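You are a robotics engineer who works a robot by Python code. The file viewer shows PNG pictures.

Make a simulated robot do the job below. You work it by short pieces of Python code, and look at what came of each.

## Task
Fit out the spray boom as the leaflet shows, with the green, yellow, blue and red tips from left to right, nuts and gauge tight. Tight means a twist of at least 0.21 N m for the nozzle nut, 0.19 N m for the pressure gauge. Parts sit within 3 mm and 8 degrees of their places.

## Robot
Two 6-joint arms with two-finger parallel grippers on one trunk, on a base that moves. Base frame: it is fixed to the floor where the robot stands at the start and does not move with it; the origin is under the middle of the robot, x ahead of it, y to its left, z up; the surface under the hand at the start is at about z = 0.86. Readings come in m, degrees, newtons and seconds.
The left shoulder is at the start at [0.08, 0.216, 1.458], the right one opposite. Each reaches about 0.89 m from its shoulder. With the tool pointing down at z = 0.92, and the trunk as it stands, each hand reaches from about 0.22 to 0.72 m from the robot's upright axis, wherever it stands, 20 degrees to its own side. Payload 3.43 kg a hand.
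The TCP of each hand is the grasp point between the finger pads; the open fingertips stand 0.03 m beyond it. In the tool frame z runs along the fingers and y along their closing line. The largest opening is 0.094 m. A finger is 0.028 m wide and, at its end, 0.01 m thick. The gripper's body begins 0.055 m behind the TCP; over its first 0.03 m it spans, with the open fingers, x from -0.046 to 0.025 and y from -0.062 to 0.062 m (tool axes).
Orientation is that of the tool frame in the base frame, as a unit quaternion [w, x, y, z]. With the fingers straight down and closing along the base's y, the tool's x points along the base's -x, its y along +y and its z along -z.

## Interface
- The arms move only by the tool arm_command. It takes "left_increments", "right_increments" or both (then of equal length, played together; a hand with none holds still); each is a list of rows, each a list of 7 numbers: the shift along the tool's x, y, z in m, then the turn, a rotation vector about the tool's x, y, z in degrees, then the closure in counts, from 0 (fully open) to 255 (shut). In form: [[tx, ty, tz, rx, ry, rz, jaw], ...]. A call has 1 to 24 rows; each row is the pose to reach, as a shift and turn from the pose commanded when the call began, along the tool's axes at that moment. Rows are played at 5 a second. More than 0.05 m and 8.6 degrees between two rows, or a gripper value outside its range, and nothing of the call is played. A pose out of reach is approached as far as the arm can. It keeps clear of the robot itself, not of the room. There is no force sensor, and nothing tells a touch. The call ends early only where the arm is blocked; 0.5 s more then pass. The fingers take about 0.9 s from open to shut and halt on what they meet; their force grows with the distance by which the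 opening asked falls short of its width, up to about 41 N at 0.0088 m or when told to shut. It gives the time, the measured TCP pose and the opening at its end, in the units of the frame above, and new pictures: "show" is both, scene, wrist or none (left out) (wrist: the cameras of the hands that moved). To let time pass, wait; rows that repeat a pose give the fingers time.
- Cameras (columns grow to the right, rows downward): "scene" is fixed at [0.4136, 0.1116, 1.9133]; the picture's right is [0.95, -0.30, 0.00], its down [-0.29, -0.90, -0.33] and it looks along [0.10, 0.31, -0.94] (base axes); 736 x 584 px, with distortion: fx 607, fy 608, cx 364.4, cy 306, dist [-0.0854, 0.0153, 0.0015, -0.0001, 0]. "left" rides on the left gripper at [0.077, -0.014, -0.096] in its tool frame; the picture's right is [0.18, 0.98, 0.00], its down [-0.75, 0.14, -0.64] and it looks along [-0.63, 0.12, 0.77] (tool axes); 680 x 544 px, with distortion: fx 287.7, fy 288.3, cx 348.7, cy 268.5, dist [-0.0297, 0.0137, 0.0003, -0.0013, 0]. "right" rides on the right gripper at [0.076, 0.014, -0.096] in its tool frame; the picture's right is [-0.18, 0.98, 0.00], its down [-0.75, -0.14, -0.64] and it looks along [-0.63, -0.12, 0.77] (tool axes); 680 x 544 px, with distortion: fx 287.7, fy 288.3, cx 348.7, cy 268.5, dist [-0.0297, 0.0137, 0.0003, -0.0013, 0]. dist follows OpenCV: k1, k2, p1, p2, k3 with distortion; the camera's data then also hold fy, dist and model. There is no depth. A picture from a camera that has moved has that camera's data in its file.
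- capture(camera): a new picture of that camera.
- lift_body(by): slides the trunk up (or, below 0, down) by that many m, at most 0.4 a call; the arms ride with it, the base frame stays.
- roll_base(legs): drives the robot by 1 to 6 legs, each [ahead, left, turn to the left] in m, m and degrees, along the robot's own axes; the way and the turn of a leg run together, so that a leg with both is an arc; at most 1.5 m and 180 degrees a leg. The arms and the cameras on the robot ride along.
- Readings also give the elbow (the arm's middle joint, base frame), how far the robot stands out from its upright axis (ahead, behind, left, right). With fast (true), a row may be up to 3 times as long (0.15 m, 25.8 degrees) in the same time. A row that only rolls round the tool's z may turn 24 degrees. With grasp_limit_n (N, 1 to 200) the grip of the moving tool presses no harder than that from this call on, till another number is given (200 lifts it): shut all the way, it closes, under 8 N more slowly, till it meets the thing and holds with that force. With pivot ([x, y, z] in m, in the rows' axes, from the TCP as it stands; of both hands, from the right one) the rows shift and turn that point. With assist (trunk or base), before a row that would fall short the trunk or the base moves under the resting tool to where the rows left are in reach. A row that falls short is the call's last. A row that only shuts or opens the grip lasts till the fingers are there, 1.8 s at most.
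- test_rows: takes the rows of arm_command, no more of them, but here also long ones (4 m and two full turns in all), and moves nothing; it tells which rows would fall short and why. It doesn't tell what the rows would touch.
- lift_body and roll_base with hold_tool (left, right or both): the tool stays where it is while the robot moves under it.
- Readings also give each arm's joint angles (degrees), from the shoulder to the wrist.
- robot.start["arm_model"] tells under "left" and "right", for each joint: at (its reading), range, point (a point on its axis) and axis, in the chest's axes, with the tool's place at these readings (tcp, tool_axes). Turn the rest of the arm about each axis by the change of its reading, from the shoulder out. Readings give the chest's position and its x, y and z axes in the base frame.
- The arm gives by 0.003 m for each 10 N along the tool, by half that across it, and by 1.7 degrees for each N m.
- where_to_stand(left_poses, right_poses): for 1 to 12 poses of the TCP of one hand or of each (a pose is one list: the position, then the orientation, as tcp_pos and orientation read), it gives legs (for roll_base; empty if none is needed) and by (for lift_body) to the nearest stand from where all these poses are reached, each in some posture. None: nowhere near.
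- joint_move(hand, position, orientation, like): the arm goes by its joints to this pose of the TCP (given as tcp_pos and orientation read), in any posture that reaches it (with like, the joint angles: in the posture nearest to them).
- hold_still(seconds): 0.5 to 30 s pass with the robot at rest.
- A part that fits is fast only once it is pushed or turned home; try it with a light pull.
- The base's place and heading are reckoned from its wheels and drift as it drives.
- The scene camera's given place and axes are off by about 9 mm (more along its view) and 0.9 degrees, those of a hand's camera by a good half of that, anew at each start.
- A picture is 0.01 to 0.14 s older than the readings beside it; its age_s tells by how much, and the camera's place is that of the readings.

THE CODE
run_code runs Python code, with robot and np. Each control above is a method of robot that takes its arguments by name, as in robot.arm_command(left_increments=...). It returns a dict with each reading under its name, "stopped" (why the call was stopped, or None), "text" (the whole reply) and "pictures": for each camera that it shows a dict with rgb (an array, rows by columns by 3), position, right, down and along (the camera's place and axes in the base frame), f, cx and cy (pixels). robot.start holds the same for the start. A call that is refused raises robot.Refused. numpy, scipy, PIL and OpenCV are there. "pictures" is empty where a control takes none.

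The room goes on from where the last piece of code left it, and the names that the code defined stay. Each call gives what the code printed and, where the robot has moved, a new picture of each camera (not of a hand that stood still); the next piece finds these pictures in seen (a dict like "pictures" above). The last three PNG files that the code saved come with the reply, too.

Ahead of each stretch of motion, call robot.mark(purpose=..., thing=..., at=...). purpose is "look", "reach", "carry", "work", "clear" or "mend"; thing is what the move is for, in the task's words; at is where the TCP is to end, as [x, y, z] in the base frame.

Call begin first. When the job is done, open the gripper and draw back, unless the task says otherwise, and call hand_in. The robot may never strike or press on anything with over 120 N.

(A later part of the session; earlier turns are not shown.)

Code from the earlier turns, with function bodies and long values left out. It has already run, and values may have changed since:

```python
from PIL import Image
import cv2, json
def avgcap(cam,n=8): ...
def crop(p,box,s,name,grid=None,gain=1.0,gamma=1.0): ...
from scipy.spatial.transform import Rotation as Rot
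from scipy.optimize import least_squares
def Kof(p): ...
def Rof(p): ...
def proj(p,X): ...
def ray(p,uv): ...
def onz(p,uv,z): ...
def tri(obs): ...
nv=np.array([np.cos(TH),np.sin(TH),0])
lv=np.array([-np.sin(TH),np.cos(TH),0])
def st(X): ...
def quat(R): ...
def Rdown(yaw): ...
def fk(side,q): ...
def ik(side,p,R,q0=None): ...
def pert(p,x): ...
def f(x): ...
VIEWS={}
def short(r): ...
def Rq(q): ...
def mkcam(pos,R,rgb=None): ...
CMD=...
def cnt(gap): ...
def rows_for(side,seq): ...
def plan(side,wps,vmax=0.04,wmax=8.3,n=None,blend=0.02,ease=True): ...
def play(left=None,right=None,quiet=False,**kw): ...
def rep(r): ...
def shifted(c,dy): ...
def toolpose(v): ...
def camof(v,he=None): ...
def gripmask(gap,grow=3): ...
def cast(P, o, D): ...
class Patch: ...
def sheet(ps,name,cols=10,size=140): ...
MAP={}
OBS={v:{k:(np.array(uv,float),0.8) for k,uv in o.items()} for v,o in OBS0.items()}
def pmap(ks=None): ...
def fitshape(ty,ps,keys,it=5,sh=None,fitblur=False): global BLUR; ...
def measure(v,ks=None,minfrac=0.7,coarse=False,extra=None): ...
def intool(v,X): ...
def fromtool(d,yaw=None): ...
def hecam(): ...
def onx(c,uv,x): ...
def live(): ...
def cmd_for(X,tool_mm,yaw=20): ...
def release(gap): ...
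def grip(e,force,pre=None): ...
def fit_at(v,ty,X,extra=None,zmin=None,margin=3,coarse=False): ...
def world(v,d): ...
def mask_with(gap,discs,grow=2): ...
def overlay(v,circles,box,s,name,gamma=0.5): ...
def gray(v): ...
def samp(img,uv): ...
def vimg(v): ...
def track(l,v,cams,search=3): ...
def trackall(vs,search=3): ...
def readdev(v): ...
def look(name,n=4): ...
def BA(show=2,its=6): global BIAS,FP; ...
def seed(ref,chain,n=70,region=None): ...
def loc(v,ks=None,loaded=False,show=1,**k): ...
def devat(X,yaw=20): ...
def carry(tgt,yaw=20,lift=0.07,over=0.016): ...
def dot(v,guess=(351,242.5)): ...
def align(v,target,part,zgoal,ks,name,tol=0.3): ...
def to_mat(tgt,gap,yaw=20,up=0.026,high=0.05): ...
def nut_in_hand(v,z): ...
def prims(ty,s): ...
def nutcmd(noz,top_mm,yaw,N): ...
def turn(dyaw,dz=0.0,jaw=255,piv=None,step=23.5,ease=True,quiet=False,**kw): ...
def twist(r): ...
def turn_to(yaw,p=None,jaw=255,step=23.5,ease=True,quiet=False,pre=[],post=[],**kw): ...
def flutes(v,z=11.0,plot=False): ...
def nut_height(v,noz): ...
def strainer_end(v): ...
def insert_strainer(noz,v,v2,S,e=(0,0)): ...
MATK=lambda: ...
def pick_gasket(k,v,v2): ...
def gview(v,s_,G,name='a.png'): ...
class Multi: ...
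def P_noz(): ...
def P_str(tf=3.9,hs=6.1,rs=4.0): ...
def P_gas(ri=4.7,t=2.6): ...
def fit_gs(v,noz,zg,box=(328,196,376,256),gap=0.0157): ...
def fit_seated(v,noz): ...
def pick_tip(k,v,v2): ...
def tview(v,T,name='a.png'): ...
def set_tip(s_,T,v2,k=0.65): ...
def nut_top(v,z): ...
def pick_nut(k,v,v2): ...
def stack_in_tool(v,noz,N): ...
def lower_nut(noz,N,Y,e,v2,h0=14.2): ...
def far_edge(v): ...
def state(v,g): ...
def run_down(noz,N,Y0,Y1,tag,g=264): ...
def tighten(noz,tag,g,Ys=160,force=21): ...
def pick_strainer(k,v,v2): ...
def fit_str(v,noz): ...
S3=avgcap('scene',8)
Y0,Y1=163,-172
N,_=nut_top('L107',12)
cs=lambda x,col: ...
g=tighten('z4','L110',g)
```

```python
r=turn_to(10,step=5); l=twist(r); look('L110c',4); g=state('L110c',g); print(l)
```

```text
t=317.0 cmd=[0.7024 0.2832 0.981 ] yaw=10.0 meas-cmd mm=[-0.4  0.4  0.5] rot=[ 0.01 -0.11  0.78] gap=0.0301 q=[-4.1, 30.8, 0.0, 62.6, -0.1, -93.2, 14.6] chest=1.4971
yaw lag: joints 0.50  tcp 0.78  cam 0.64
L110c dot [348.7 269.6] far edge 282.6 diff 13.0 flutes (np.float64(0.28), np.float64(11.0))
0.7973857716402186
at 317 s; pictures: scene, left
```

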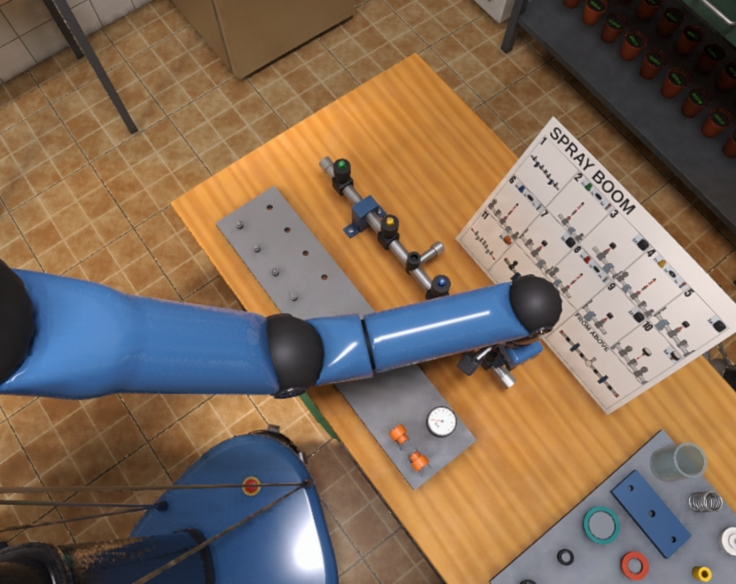

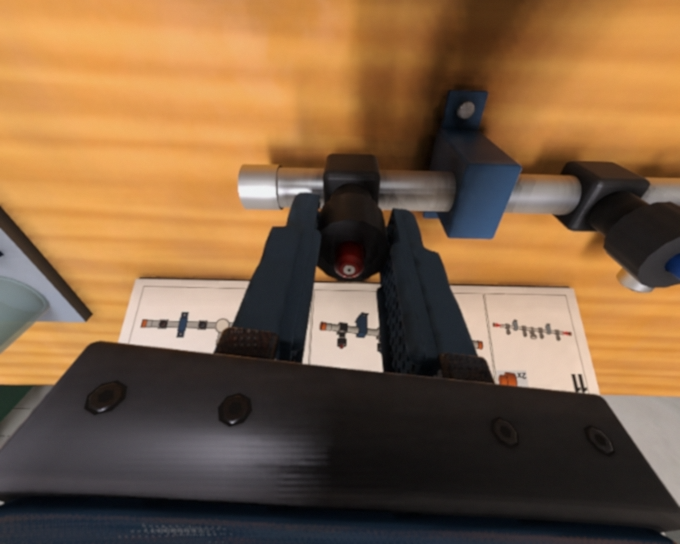

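```python
robot.mark(purpose='clear',thing='nozzle nut',at=list(CMD['left']['p']))
r=release(0.044); print('unloaded',twist(r)); look('L111',5)
g0=np.array([0.587,0.205,0.91])
for k,v in VIEWS.items():
    if k.startswith('L') and 'cmd' in v:
        c=camof(v); d=g0-c['position']
        if d@c['along']>0.03:
            u=proj(c,g0[None])[0]
            if -30<u[0]<710 and -30<u[1]<360: print(k,np.round(u),round(np.linalg.norm(d),3),len(OBS[k]))
```

```text
yaw lag: joints -0.20  tcp -0.13  cam 0.03
unloaded 0.057010338606209056
L0 [ 33. 347.] 0.454 10
L61 [638. 326.] 0.426 5
L62 [665. 353.] 0.412 5
L85 [571. 277.] 0.322 1
L86 [596. 304.] 0.303 0
L87a [493. 358.] 0.321 0
L87b [495. 359.] 0.318 0
L107 [452. 283.] 0.275 1
L108 [463. 312.] 0.252 0
L109a [394. 334.] 0.261 0
L109b [394. 334.] 0.259 0
L109c [395. 337.] 0.258 0
at 318 s; pictures: scene, left
```

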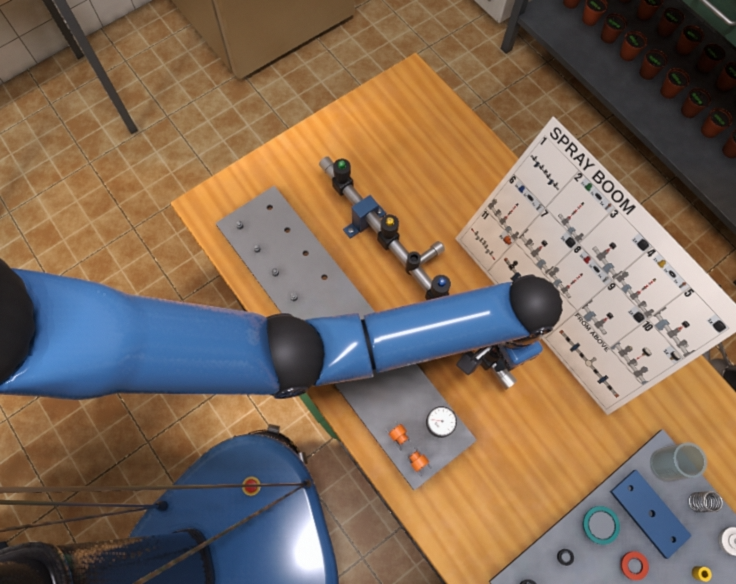

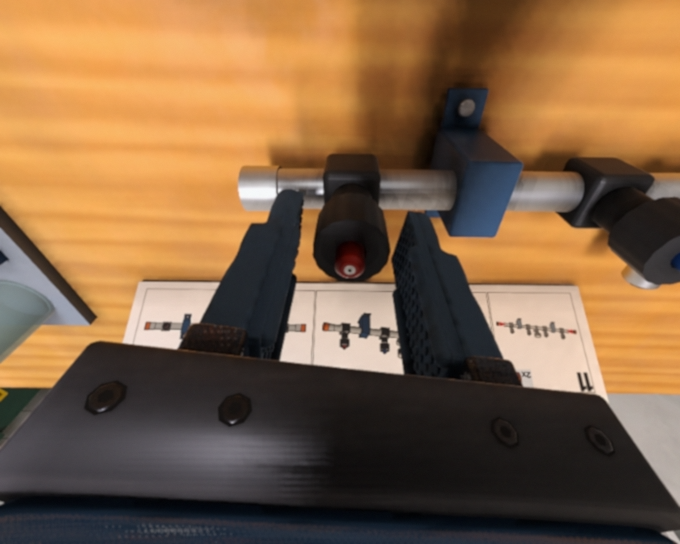

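```python
def circ(x,a,r=None,dz=0): r=x[3] if r is None else r; return np.c_[x[0]+r*np.cos(a),x[1]+r*np.sin(a),np.full(len(a),x[2]+dz)]
def dial_edges(v,x,w=0.004,thr=40):
    c=camof(VIEWS[v]); I=VIEWS[v]['rgb'].astype(np.float32); gm=gripmask(VIEWS[v]['gap'],2); out=[]
    rs=np.linspace(x[3]-w,x[3]+w,81)
    for a in np.radians(np.arange(0,360,6)):
        uv=proj(c,np.c_[x[0]+rs*np.cos(a),x[1]+rs*np.sin(a),np.full(len(rs),x[2])])
        if uv.min()<2 or uv[:,0].max()>677 or uv[:,1].max()>541: continue
        if gm[uv[:,1].astype(int),uv[:,0].astype(int)].any(): continue
        s=samp(I,uv).mean(1); g=-np.gradient(cv2.GaussianBlur(s[None],(0,0),2)[0]); i=g[4:-4].argmax()+4
        if s[max(0,i-15):i].max()-s[i:i+15].min()>thr: out.append(uv[i])
    return np.array(out)
def fit_dial(vs,x,w=0.004,fix=None):
    x=np.array(x,float)
    for it in range(3):
        E={v:dial_edges(v,x,w) for v in vs}; E={v:e for v,e in E.items() if len(e)>3}
        def res(y):
            r=[]
            for v,e in E.items():
                c=camof(VIEWS[v]); P=onz(c,e,y[2]); r.append((np.linalg.norm(P[:,:2]-y[:2],axis=1)-y[3])*1000)
            if fix is not None: r.append([(y[i]-val)*1e5 for i,val in fix.items()])
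            return np.concatenate(r)
        f=least_squares(res,x,loss='cauchy',f_scale=0.4,x_scale=0.001); x=f.x; w=max(0.002,w*0.6)
    for v,e in E.items():
        P=onz(camof(VIEWS[v]),e,x[2]); d=(np.linalg.norm(P[:,:2]-x[:2],axis=1)-x[3])*1000; print(v,len(e),round(d.mean(),2),round(d.std(),2))
    return x
X,e=tri([(camof(VIEWS['L85']),np.array([570.3,270.0])),(camof(VIEWS['L86']),np.array([594.6,295.1])),(S3,np.array([441.7,420.6]))]); print(X,e)
xg=fit_dial(['L85','L86','L105','L106','L107','L108','L61'],[0.587,0.205,0.914,0.0225],w=0.008); print(xg,st(xg[:3]))
ims=[]
for v in ('L85','L105','L107'):
    c=camof(VIEWS[v]); u=proj(c,xg[None,:3])[0]; b=(int(u[0]-50),int(u[1]-50),int(u[0]+50),int(u[1]+50)) if v!='L105' else (60,0,300,100)
    s=5; im=crop(VIEWS[v],b,s,None,10,gamma=0.6)
    for r_,dz in ((xg[3],0),(0.025,0),(0.025,-0.022)):
        for p in proj(c,circ(xg,np.linspace(0,6.28,60),r_,dz)): cv2.circle(im,(int((p[0]-b[0])*s),int((p[1]-b[1])*s)),1,(0,255,0),-1)
    ims.append(im)
Image.fromarray(np.vstack([np.hstack([ims[0],ims[2],np.zeros((500,200,3),np.uint8)]),ims[1]])).save('a.png')
crop(S3,(455,230,736,415),5,'b.png',None);
```

```text
[0.5881 0.2091 0.9052] [np.float64(0.004630174900532966), np.float64(0.004448157071363237), np.float64(0.009054852429286777)]
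L85 60 0.12 0.28
L86 60 0.04 0.81
L105 15 -0.42 0.28
L106 14 -0.1 0.13
L107 15 -0.07 0.48
L61 51 -0.02 0.73
[0.5913 0.2055 0.9051 0.0223] [ 0.626  -0.0004  0.9051]
at 318 s; pictures: a.png, b.png
```

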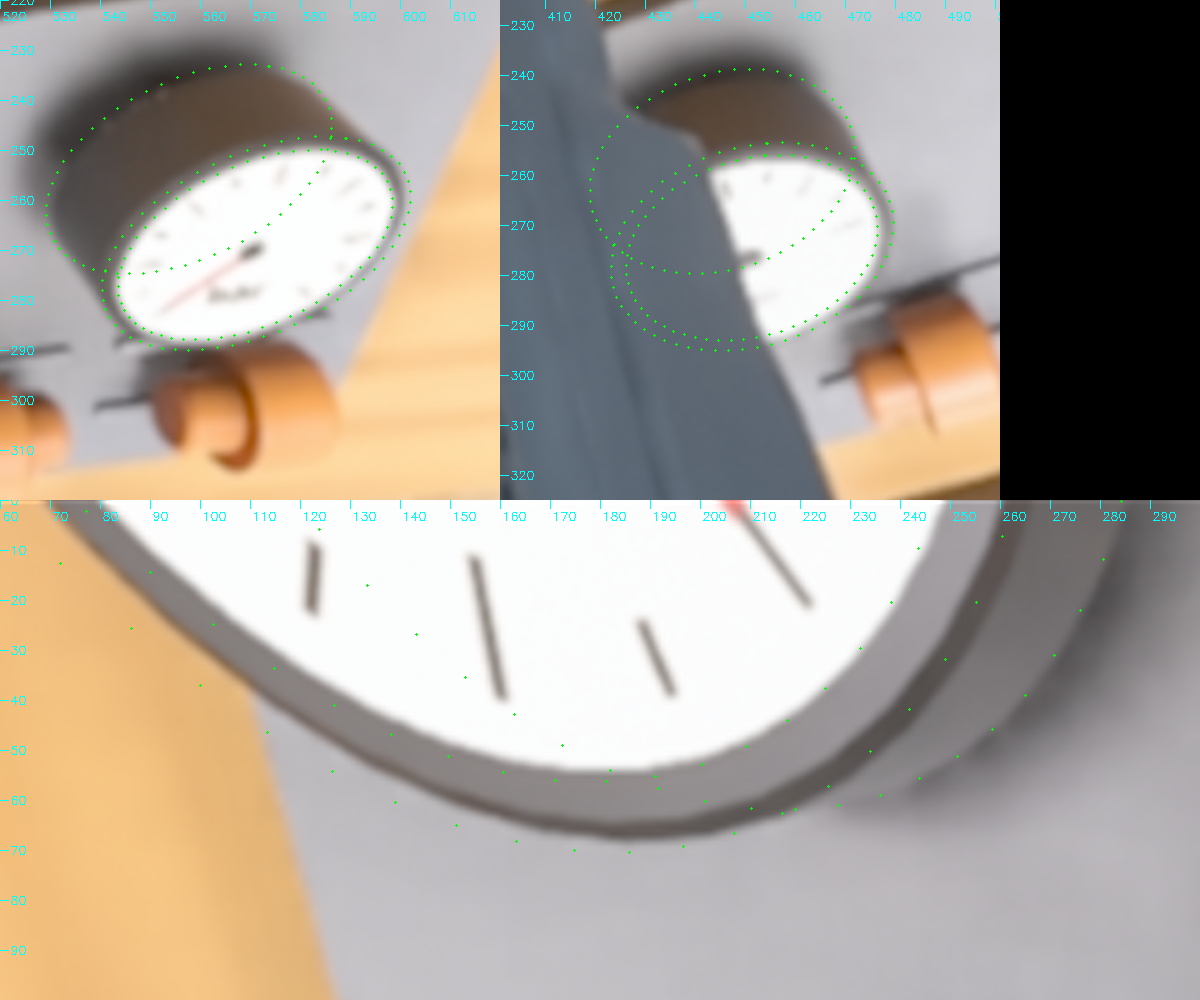

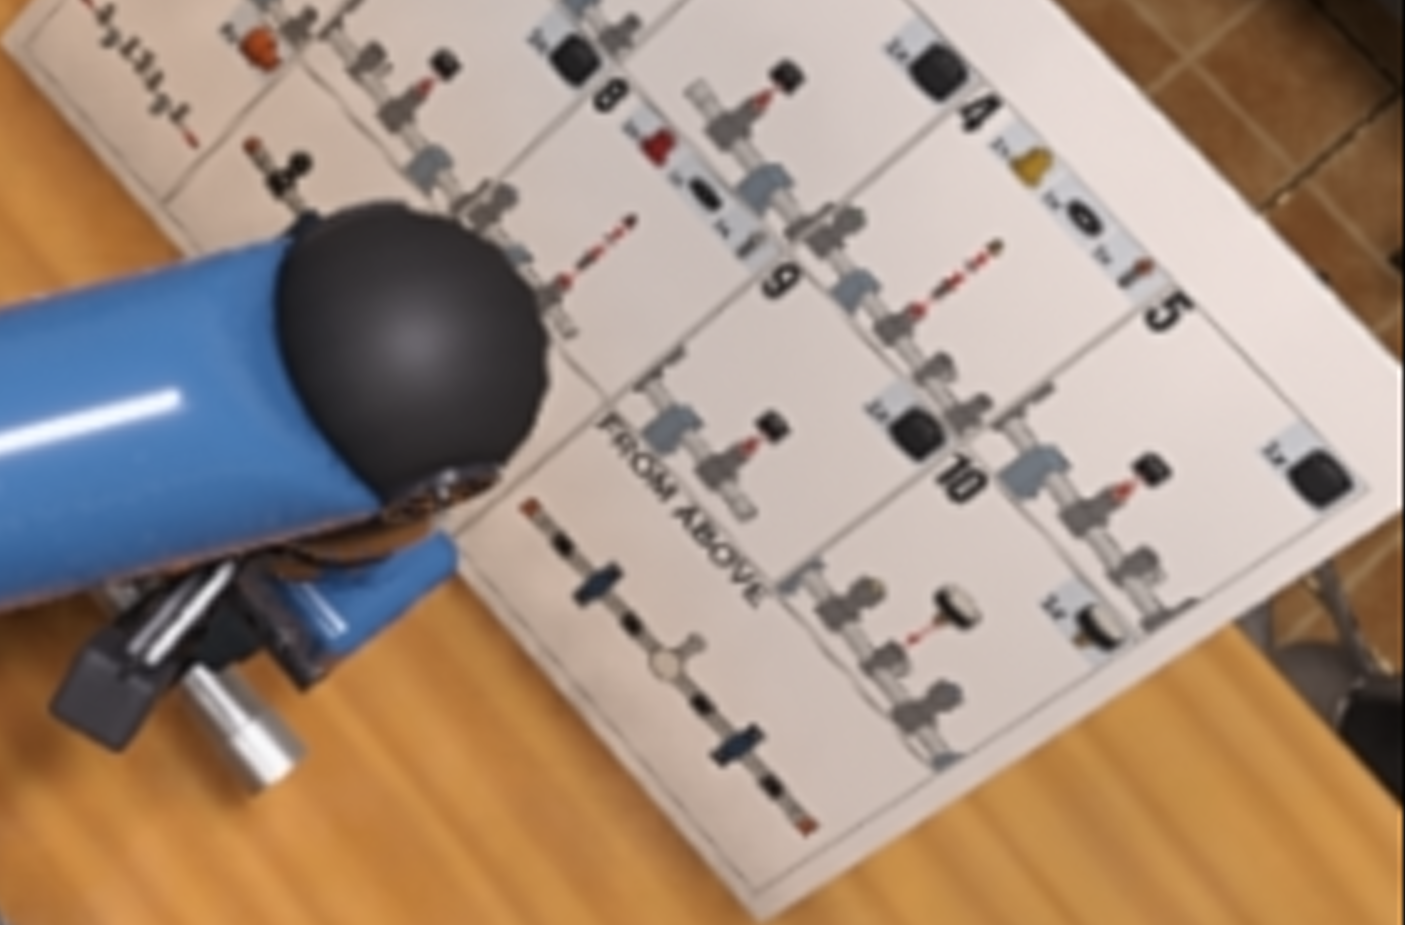

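```python
R3=avgcap('right',8); VIEWS['R3']=R3; print(CMD['right'])
Image.fromarray(np.clip(R3['rgb'],0,255).astype(np.uint8)).save('a.png')
crop(S3,(625,335,695,385),18,'b.png',None);
Image.fromarray(np.vstack([crop(VIEWS['L110b'],(295,300,395,375),10,None,None),crop(VIEWS['L74'],(130,270,280,345),1000/150,None,None)])).save('c.png')
```

```text
{'p': array([ 0.61, -0.17,  1.04]), 'yaw': -20.0, 'jaw': 0.0}
at 318 s; pictures: a.png, b.png, c.png
```

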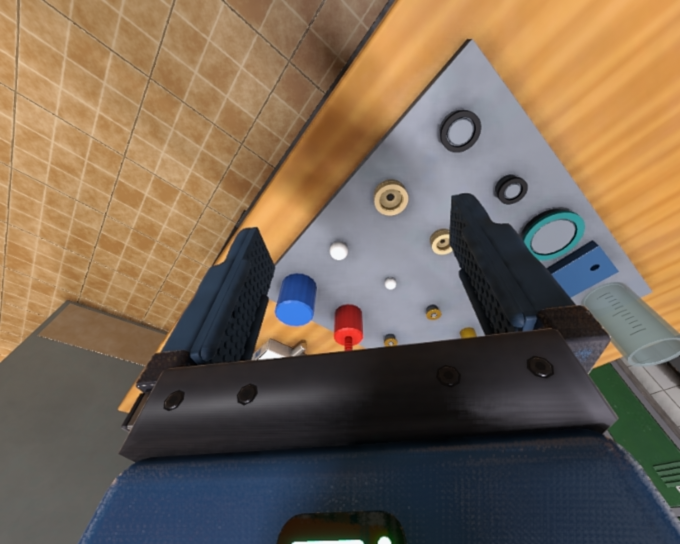

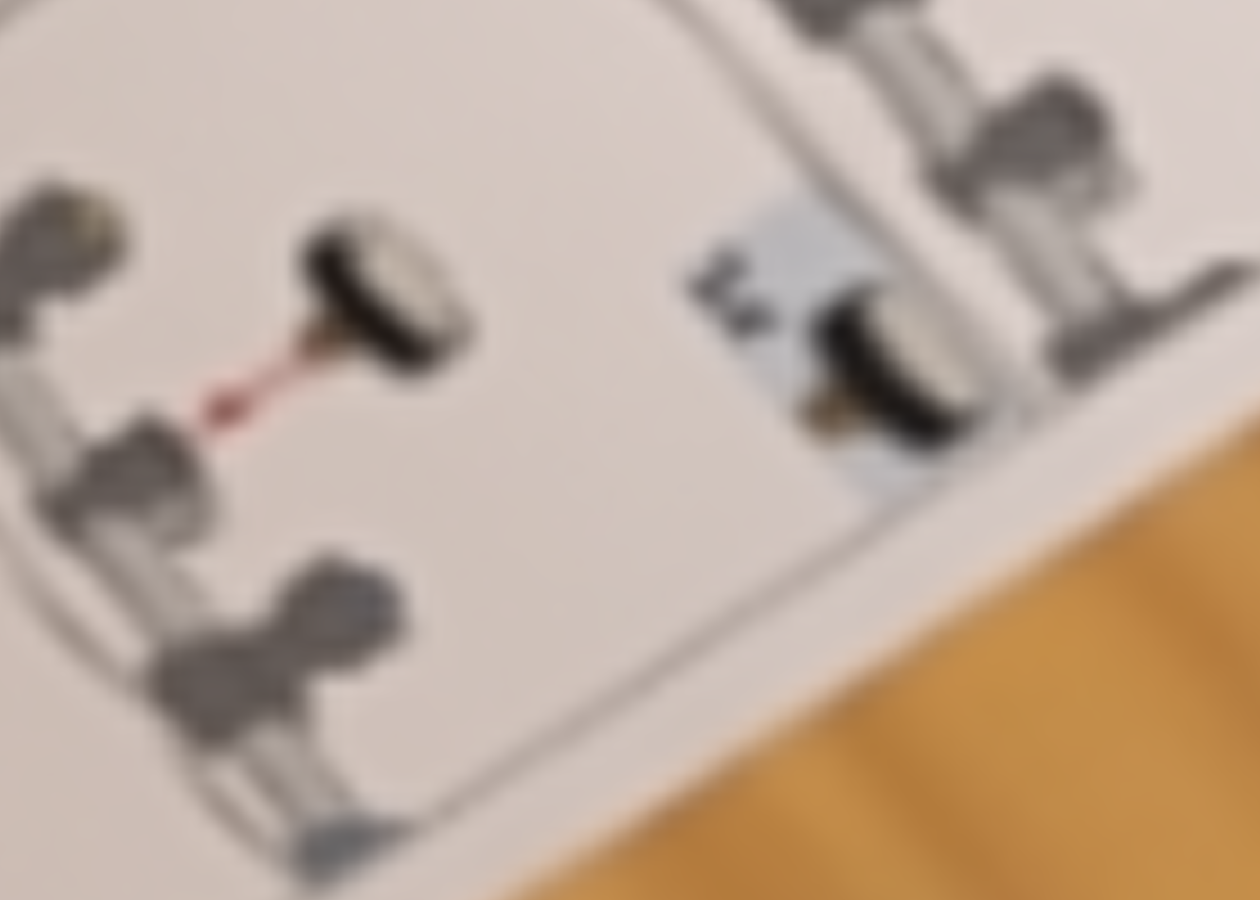

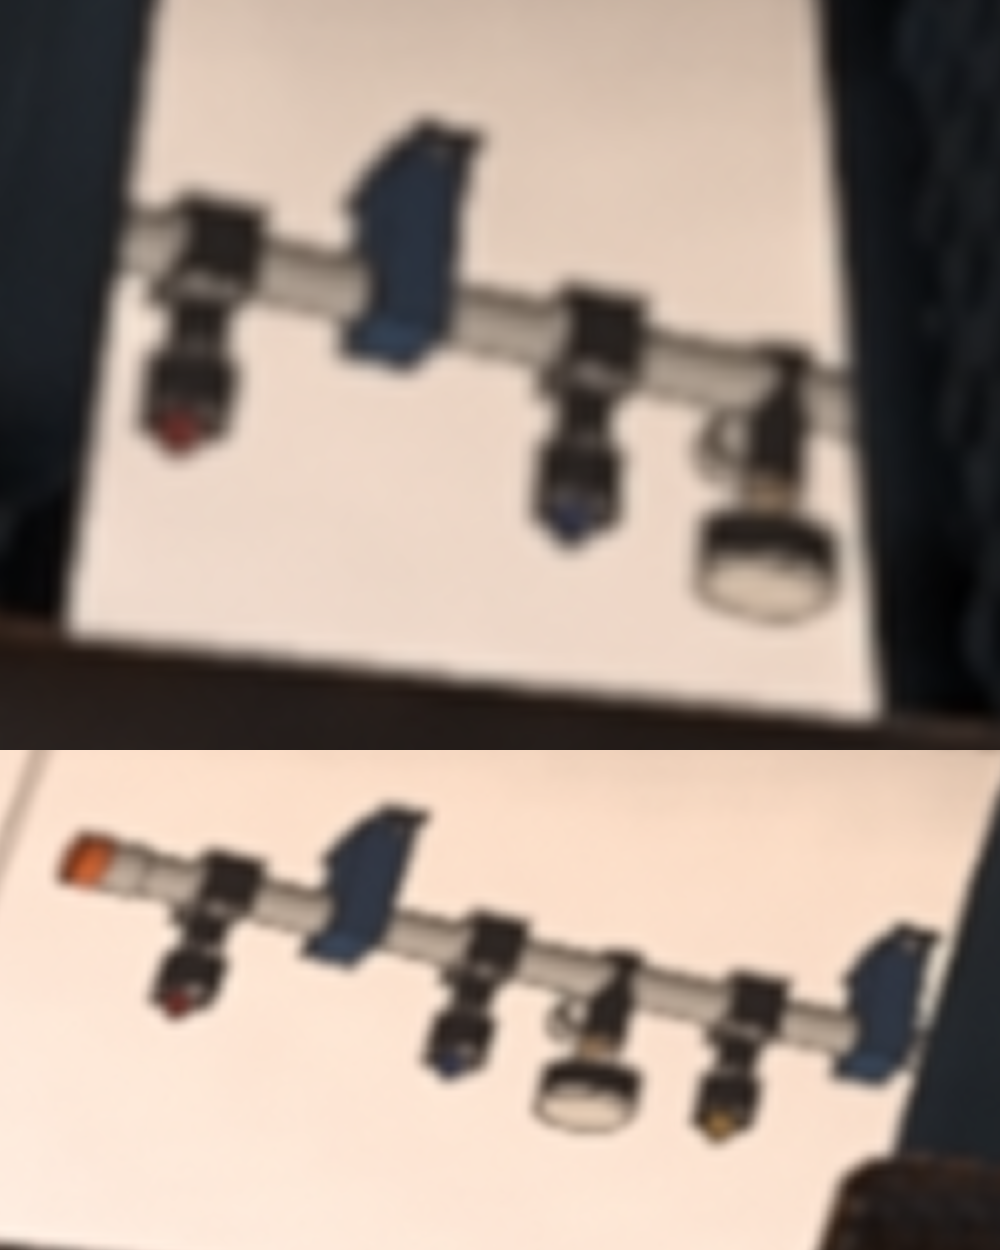

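```python
def sat_map(v):
    I=np.clip(VIEWS[v]['rgb'].astype(np.float32),0,255); return (I[...,0]-I[...,2])/(I[...,0]+I[...,2]+20)
def rings(c,d,segs,n=48):
    d=d/np.linalg.norm(d); a=np.cross(d,[0,0,1.]); a/=np.linalg.norm(a); b=np.cross(d,a); t=np.linspace(0,2*np.pi,n,endpoint=False); U=np.outer(np.cos(t),a)+np.outer(np.sin(t),b)
    return [np.vstack([c+d*s+U*r for s,r in sg]) for sg in segs]
def sd_poly(P,H):
    A=H; B=np.roll(H,-1,0); E=B-A; L=np.linalg.norm(E,axis=1)+1e-9; Nn=np.c_[E[:,1],-E[:,0]]/L[:,None]
    if ((H.mean(0)-A)*Nn).sum(1).mean()>0: Nn=-Nn
    return ((P[:,None]-A[None])*Nn[None]).sum(2).max(1)
from scipy.spatial import ConvexHull
def hulls(cam,R):
    o=[]
    for X in R: u=proj(cam,X); o.append(u[ConvexHull(u).vertices])
    return o
def sd_sil(cam,R,P): return np.min([sd_poly(P,H) for H in hulls(cam,R)],0)
def outline(cam,R,step=1.5):
    Hs=hulls(cam,R); P=[];Nn=[]
    for i,H in enumerate(Hs):
        B=np.roll(H,-1,0); L=np.linalg.norm(B-H,axis=1); s=np.r_[0,np.cumsum(L)]
        for u in np.arange(0,s[-1],step):
            j=np.searchsorted(s,u,'right')-1; e=(B[j]-H[j])/L[j]; p=H[j]+e*(u-s[j]); n=np.array([e[1],-e[0]]); n*=np.sign(n@(p-H.mean(0)))
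            if all(sd_poly(p[None],G)[0]>0.8 for k,G in enumerate(Hs) if k!=i): P.append(p);Nn.append(n)
    return np.array(P),np.array(Nn)
def orange_edges(v,R,w=3,cam=None):
    cam=cam or camof(VIEWS[v]); I=VIEWS[v]['rgb'].astype(np.float32); Sm=sat_map(v); gm=gripmask(VIEWS[v]['gap'],2); P,Nn=outline(cam,R); out=[]; t=np.arange(-w-1.5,w+1.51,0.1)
    for p,n in zip(P,Nn):
        uv=p+t[:,None]*n
        if uv.min()<1 or uv[:,0].max()>678 or uv[:,1].max()>542 or gm[uv[:,1].astype(int),uv[:,0].astype(int)].any(): continue
        c=samp(I,uv); s=(c[:,0]-c[:,2])/(c[:,0]+c[:,2]+20); q=c[:,0]-c[:,2]
        if s[:8].mean()>0.22 and s[-8:].mean()<0.12:
            g=-np.gradient(cv2.GaussianBlur(q[None],(0,0),5)[0]); i=g[8:-8].argmax()+8; out.append(uv[i])
    return np.array(out)
def plug_segs(D): rb,lb,rs,ls=D; ch=0.0008; return [[(-lb,rb-ch),(-lb+ch,rb),(-ch,rb),(0,rb-ch)],[(0,rs),(ls-ch,rs),(ls,rs-ch)]]
def axd(az,el): return np.array([np.cos(el)*np.cos(az),np.cos(el)*np.sin(az),np.sin(el)])
print(nv,lv)
azl=np.arctan2(lv[1],lv[0])
PA=np.r_[0.565*nv+0.018*lv+[0,0,0.8845],azl+np.pi,0]; PB=np.r_[0.565*nv-0.035*lv+[0,0,0.8845],azl,0]; D=np.array([0.012,0.015,0.008,0.011])
def show_plugs(vs,PL,D,name):
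    ims=[]
    for v in vs:
        c=camof(VIEWS[v]); u=proj(c,np.mean([p[:3] for p in PL],0)[None])[0]; dist=np.linalg.norm(PL[0][:3]-c['position']); h=int(13/dist*1.3); s=500/(2*h); b=(u[0]-h,u[1]-h,u[0]+h,u[1]+h); im=cv2.resize(crop(VIEWS[v],b,s,None,None,gamma=0.7),(500,500))
        for p in PL:
            for q in outline(c,rings(p[:3],axd(p[3],p[4]),plug_segs(D)),2)[0]: cv2.circle(im,(int((q[0]-b[0])*s),int((q[1]-b[1])*s)),1,(0,255,0),-1)
        ims.append(im)
    Image.fromarray(np.hstack(ims)).save(name)
c=camof(VIEWS['L86']); print(st(onz(c,(540,331),0.8845)),st(onz(c,(586,327),0.8845)),st(onz(camof(VIEWS['L105']),(422,108),0.8845)))
show_plugs(['L86','L105','L107'],[PA,PB],D,'a.png')
```

```text
[0.9444 0.3289 0.    ] [-0.3289  0.9444  0.    ]
[0.5556 0.0167 0.8845] [ 0.5537 -0.028   0.8845] [0.5573 0.0236 0.8845]
at 318 s; pictures: a.png
```

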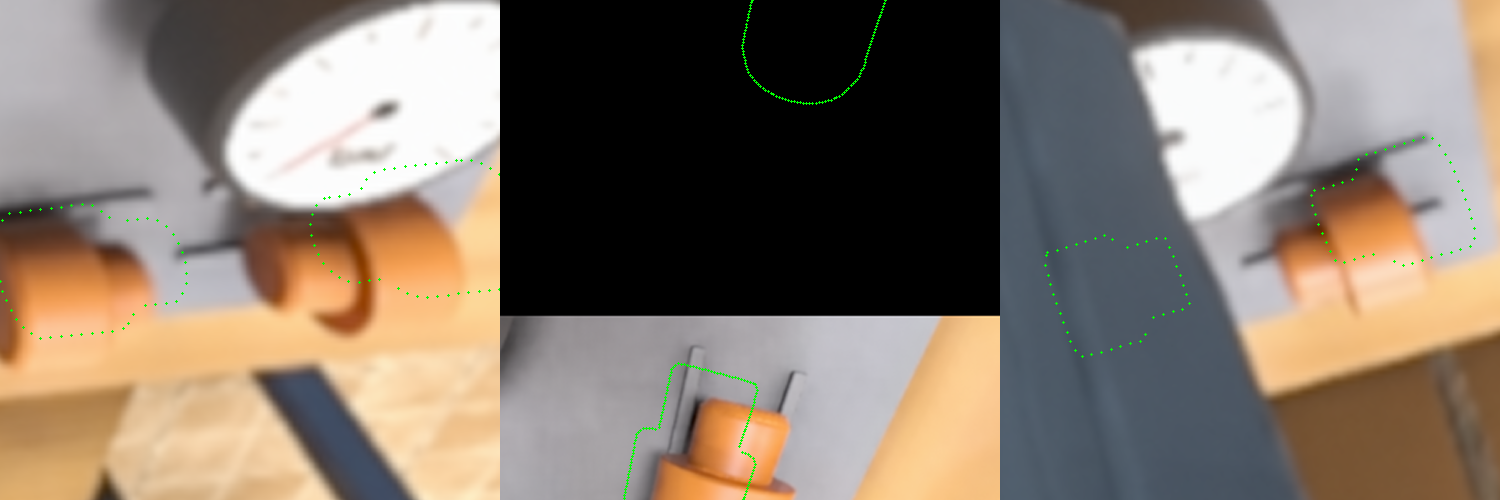

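```python
PA=np.r_[0.5565*nv+0.0225*lv+[0,0,0.8845],np.radians(-70),0]; PB=np.r_[0.555*nv-0.027*lv+[0,0,0.8845],np.radians(110),0]
def fit_plugs(vs,PL,D,w=4,its=4,fixD=False,sig=None):
    x=np.r_[np.concatenate(PL),D]; x0=x.copy(); n=len(PL)
    for it in range(its):
        cams={v:camof(VIEWS[v]) for v in vs}; E={}
        for v in vs:
            for i in range(n):
                p=x[5*i:5*i+5]
                if (p[:3]-cams[v]['position'])@cams[v]['along']<0.03: continue
                e=orange_edges(v,rings(p[:3],axd(p[3],p[4]),plug_segs(x[-4:])),w*(2 if np.linalg.norm(p[:3]-cams[v]['position'])<0.16 else 1))
                if len(e)>4: E[v,i]=e
        def one(y,v,i): p=y[5*i:5*i+5]; return sd_sil(cams[v],rings(p[:3],axd(p[3],p[4]),plug_segs(y[-4:])),E[v,i])
        def res(y):
            r=[one(y,v,i)/0.5 for v,i in E]
            for i in range(n): r.append((y[5*i:5*i+5]-x0[5*i:5*i+5])/(sig if sig is not None else [.01,.01,.002,.03,.03]))
            if n==2: r.append([(y[2]-y[7])/0.0001,(y[3]-y[8]+np.pi)/0.003,(y[4]-y[9])/0.003])
            r.append((y[-4:]-x0[-4:])/(1e-6 if fixD else 0.005)); return np.concatenate(r)
        f=least_squares(res,x,loss='soft_l1',x_scale=0.001,diff_step=None,max_nfev=25); x=f.x; w=max(1.5,w*0.65)
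    for v,i in E: d=one(x,v,i); print(v,i,len(d),round(d.mean(),2),round(d.std(),2))
    return [x[5*i:5*i+5] for i in range(n)],x[-4:]
(PA,PB),D=fit_plugs(['L85','L86','L105','L106','L107','L108','L61'],[PA,PB],np.array([0.012,0.015,0.008,0.010]))
for p in (PA,PB): print(np.round(p[:3],4),np.round(st(p[:3]),4),np.degrees(p[3:]))
print(D*1000)
def show_plugs(vs,PL,D,name):
    ims=[]
    for v in vs:
        c=camof(VIEWS[v]); dist=np.linalg.norm(PL[0][:3]-c['position']); u=proj(c,(np.mean([p[:3] for p in PL],0) if dist>0.16 else PL[0][:3])[None])[0]; h=int(17/dist) if dist>0.16 else 75; s=500/(2*h); b=(u[0]-h,u[1]-h,u[0]+h,u[1]+h); im=cv2.resize(crop(VIEWS[v],b,s,None,None,gamma=0.7),(500,500))
        for p in PL:
            if (p[:3]-c['position'])@c['along']<0.03: continue
            for q in outline(c,rings(p[:3],axd(p[3],p[4]),plug_segs(D)),2)[0]: cv2.circle(im,(int((q[0]-b[0])*s),int((q[1]-b[1])*s)),1,(0,255,0),-1)
        ims.append(im)
    Image.fromarray(np.hstack(ims)).save(name)
show_plugs(['L85','L105','L107'],[PA,PB],D,'a.png')
```

```text
L85 0 27 -0.1 0.8
L85 1 17 0.26 0.66
L86 0 25 -0.01 1.09
L86 1 24 -0.46 0.92
L105 0 200 -0.04 0.54
L106 0 193 0.11 0.52
L107 1 15 -0.15 0.48
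L108 1 14 -0.11 0.56
L61 0 36 -0.58 0.8
L61 1 22 -0.57 1.35
[0.5196 0.2039 0.8859] [0.5578 0.0217 0.8859] [-69.575    2.7374]
[0.5339 0.1594 0.8872] [ 0.5567 -0.025   0.8872] [110.4282   2.6654]
[13.7298 14.8881  8.3447 10.7091]
at 318 s; pictures: a.png
```

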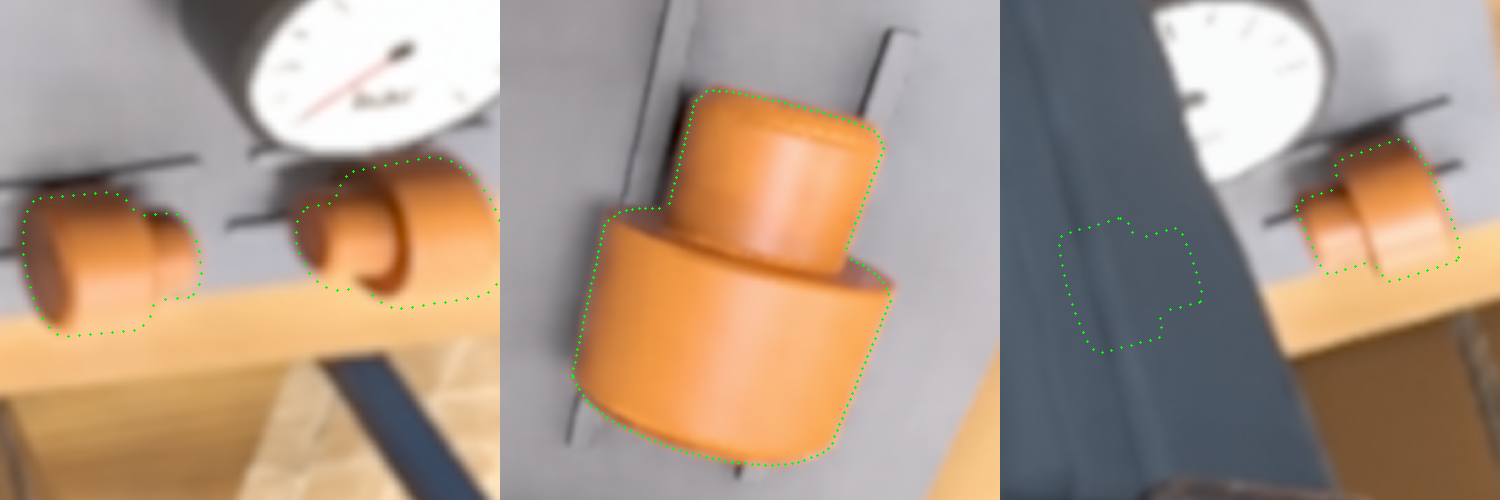

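```python
XG=xg[:3].copy()
tgt=cmd_for(XG,[0,.15,12.0],110)
robot.mark(purpose='reach',thing='pressure gauge',at=list(tgt))
r=play(to_mat(tgt,0.063,110,up=0.045)); look('L112',6)
xg2=fit_dial(['L85','L86','L105','L106','L107','L112'],xg,w=0.003); print(xg2,intool('L112',xg2[:3]))
```

```text
t=321.6 cmd=[0.5914 0.2055 0.9171] yaw=110.0 meas-cmd mm=[-0.5  1.3 -0.3] rot=[0.2  0.28 0.11] gap=0.0624 q=[-15.2, 14.0, 0.0, 76.8, -0.2, -91.1, 125.2] chest=1.4963
L85 60 0.25 0.4
L86 59 0.17 0.56
L105 17 -0.53 0.14
L106 15 -0.24 0.04
L107 15 0.24 0.64
L112 56 -0.08 0.22
[0.591  0.2055 0.9048 0.0222] [ 0.3336  0.6322 12.0274]
at 322 s; pictures: scene, left
```

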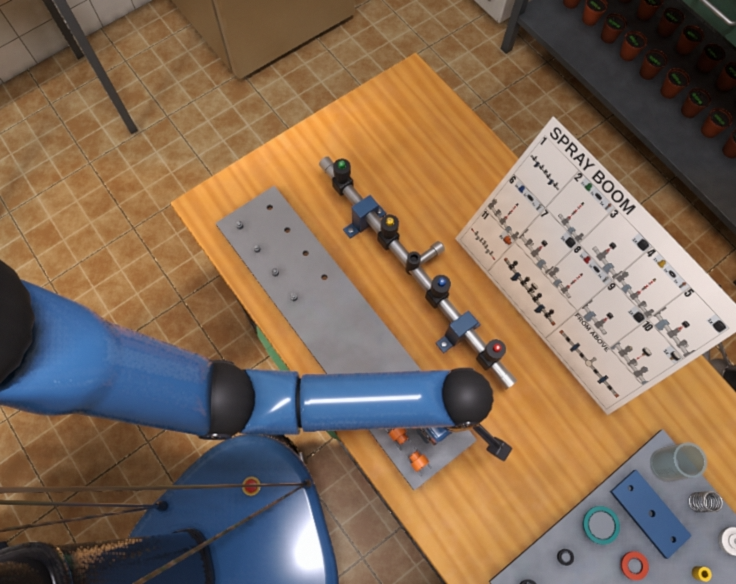

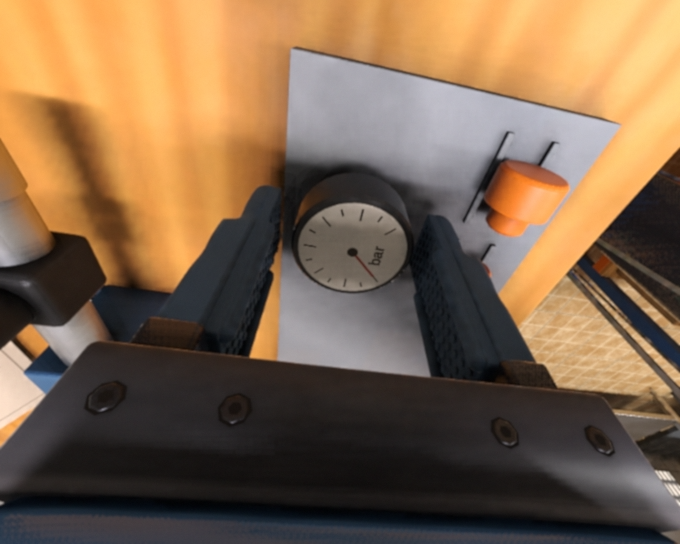

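```python
def gauge_in_hand(v,x0=(0.3,0.3,12),R=22.15,tilt=True,show=None):
    c=hecam(); I=VIEWS[v]['rgb'].astype(np.float32); gm=gripmask(VIEWS[v]['gap'],1); x=np.r_[x0,0,0]
    def basis(x): return Rot.from_rotvec(np.radians([x[3],x[4],0])).as_matrix()
    for w in (2.5,1.5,1.2):
        E=[]; rs=np.linspace(R-w,R+w,61); B=basis(x)
        for a in np.radians(np.arange(0,360,4)):
            uv=proj(c,(x[:3]+np.outer(rs,B@[np.cos(a),np.sin(a),0]))/1000)
            if gm[uv[:,1].astype(int),uv[:,0].astype(int)].any(): continue
            s=samp(I,uv).mean(1); g=-np.gradient(cv2.GaussianBlur(s[None],(0,0),2)[0]); i=g[3:-3].argmax()+3
            if s[:i].max()-s[i:].min()>15: E.append(uv[i])
        E=np.array(E); d=ray(c,E); o=c['position']*1000
        def res(y):
            n=basis(y)[:,2]; P=o+d*(((y[:3]-o)@n)/(d@n))[:,None]; return np.r_[(np.linalg.norm(P-y[:3],axis=1)-R)/0.1,y[3:]/(2 if tilt else 0.001)]
        f=least_squares(res,x,loss='cauchy'); x=f.x
    n=basis(x)[:,2]
    # needle: the reddest direction
    A=np.radians(np.arange(0,360,0.5)); rr=np.linspace(5,16,12); B=basis(x)
    q=np.array([(lambda s:(s[:,0]-s[:,1]).mean())(samp(I,proj(c,(x[:3]+np.outer(rr,B@[np.cos(a),np.sin(a),0])-[0,0,0.3])/1000))) for a in A]); q=cv2.GaussianBlur(np.r_[q,q,q][None],(0,0),3)[0][720:1440]
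    nd=np.degrees(A[q.argmax()])
    print(v,'dial',np.round(x,2),'n',len(E),'rms',round(np.std(f.fun[:-2])*0.1,2),'needle',nd); return x,nd
x,_=gauge_in_hand('L112'); gauge_in_hand('L112',tilt=False)
r=grip(np.array([0.2,0.35,0]),11); look('L113',6); Gg,nd0=gauge_in_hand('L113'); gauge_in_hand('L113',tilt=False)
crop(VIEWS['L113'],(270,160,440,310),6,'a.png',10,gamma=0.6);
```

```text
L112 dial [ 0.31  0.79 11.76  0.39  0.22] n 90 rms 0.12 needle 135.0
L112 dial [ 0.19  0.76 11.95  0.    0.  ] n 90 rms 0.11 needle 134.5
t=323.3 cmd=[0.5912 0.2052 0.9171] yaw=110.0 meas-cmd mm=[-0.8  1.1 -0.8] rot=[ 0.19 -0.13  0.11] gap=0.0491 q=[-15.2, 13.7, 0.0, 77.1, -0.2, -90.8, 125.2] chest=1.4963
L113 dial [-0.24  0.22 11.54 -0.1  -0.5 ] n 68 rms 0.12 needle 134.5
L113 dial [ 0.06  0.18 11.1  -0.   -0.  ] n 68 rms 0.12 needle 135.0
at 323 s; pictures: scene, left, a.png
```

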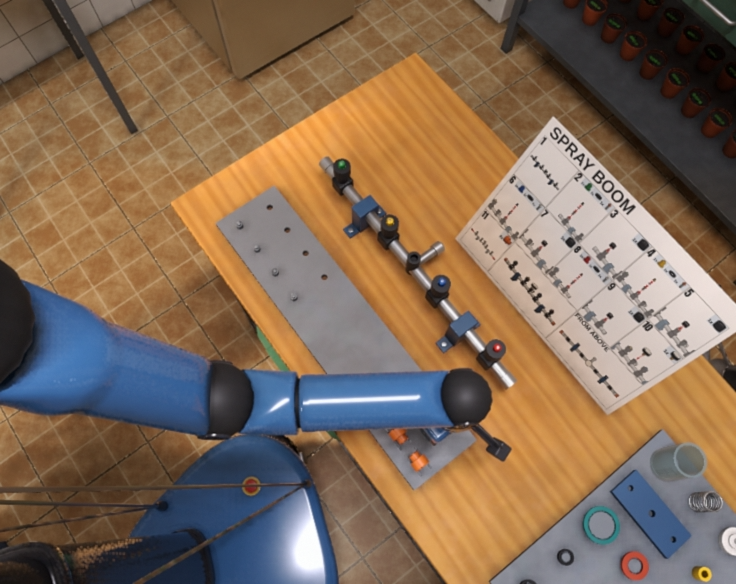

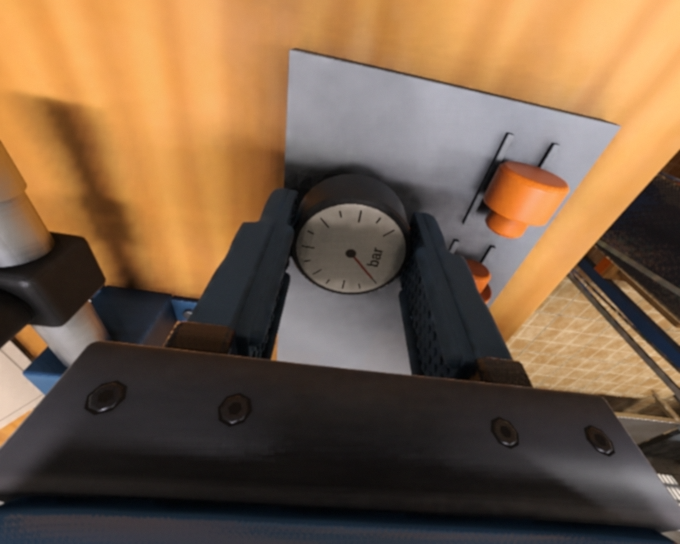

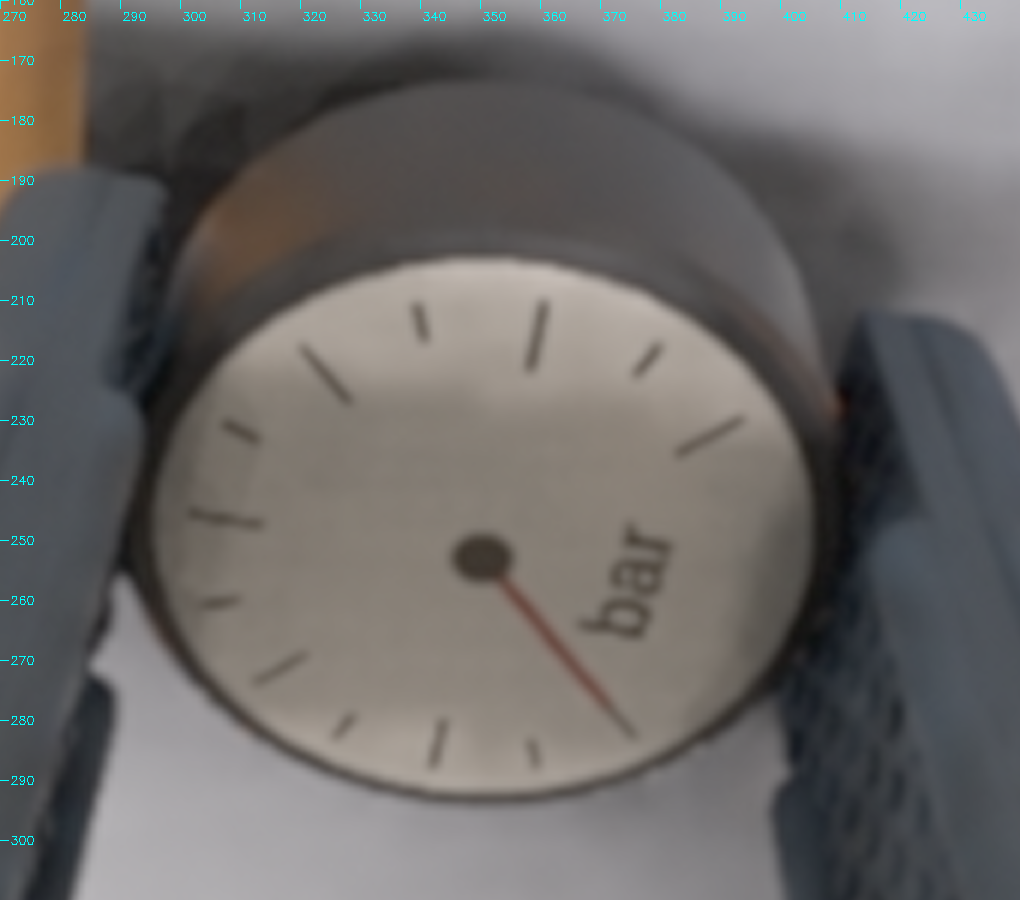

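```python
Gh=np.array([0.0,0.18,11.3]); Y0,Y1=186,-149
def gcmd(top_mm,yaw,G=None): G=Gh if G is None else G; return MAP['port']+[0,0,top_mm/1000]-fromtool(G,yaw)
tgt=gcmd(51,Y0)
robot.mark(purpose='carry',thing='pressure gauge',at=list(tgt))
r=play(carry(tgt,Y0,over=.02)); look('L114',6)
Gg,nd=gauge_in_hand('L114'); gauge_in_hand('L114',tilt=False)
z=intool('L114',MAP['port']); print(z)
overlay('L114',[(z[0],z[1],z[2]+d,12,(0,255,0)) for d in (0,15,28)],(290,120,420,240),8,'a.png',0.5);
```

```text
t=326.7 cmd=[0.6304 0.4808 1.009 ] yaw=186.0 meas-cmd mm=[-0.8 -0.7 -1.5] rot=[-0.01  0.11 -0.27] gap=0.0491 q=[18.9, 22.7, 0.0, 80.5, 0.0, -103.4, 166.7] chest=1.4963
L114 dial [-0.2   0.2  11.39 -0.35 -0.19] n 68 rms 0.13 needle 134.5
L114 dial [-0.01  0.16 11.1  -0.    0.  ] n 68 rms 0.13 needle 134.5
[-0.0881  0.0717 61.672 ]
at 327 s; pictures: scene, left, a.png
```

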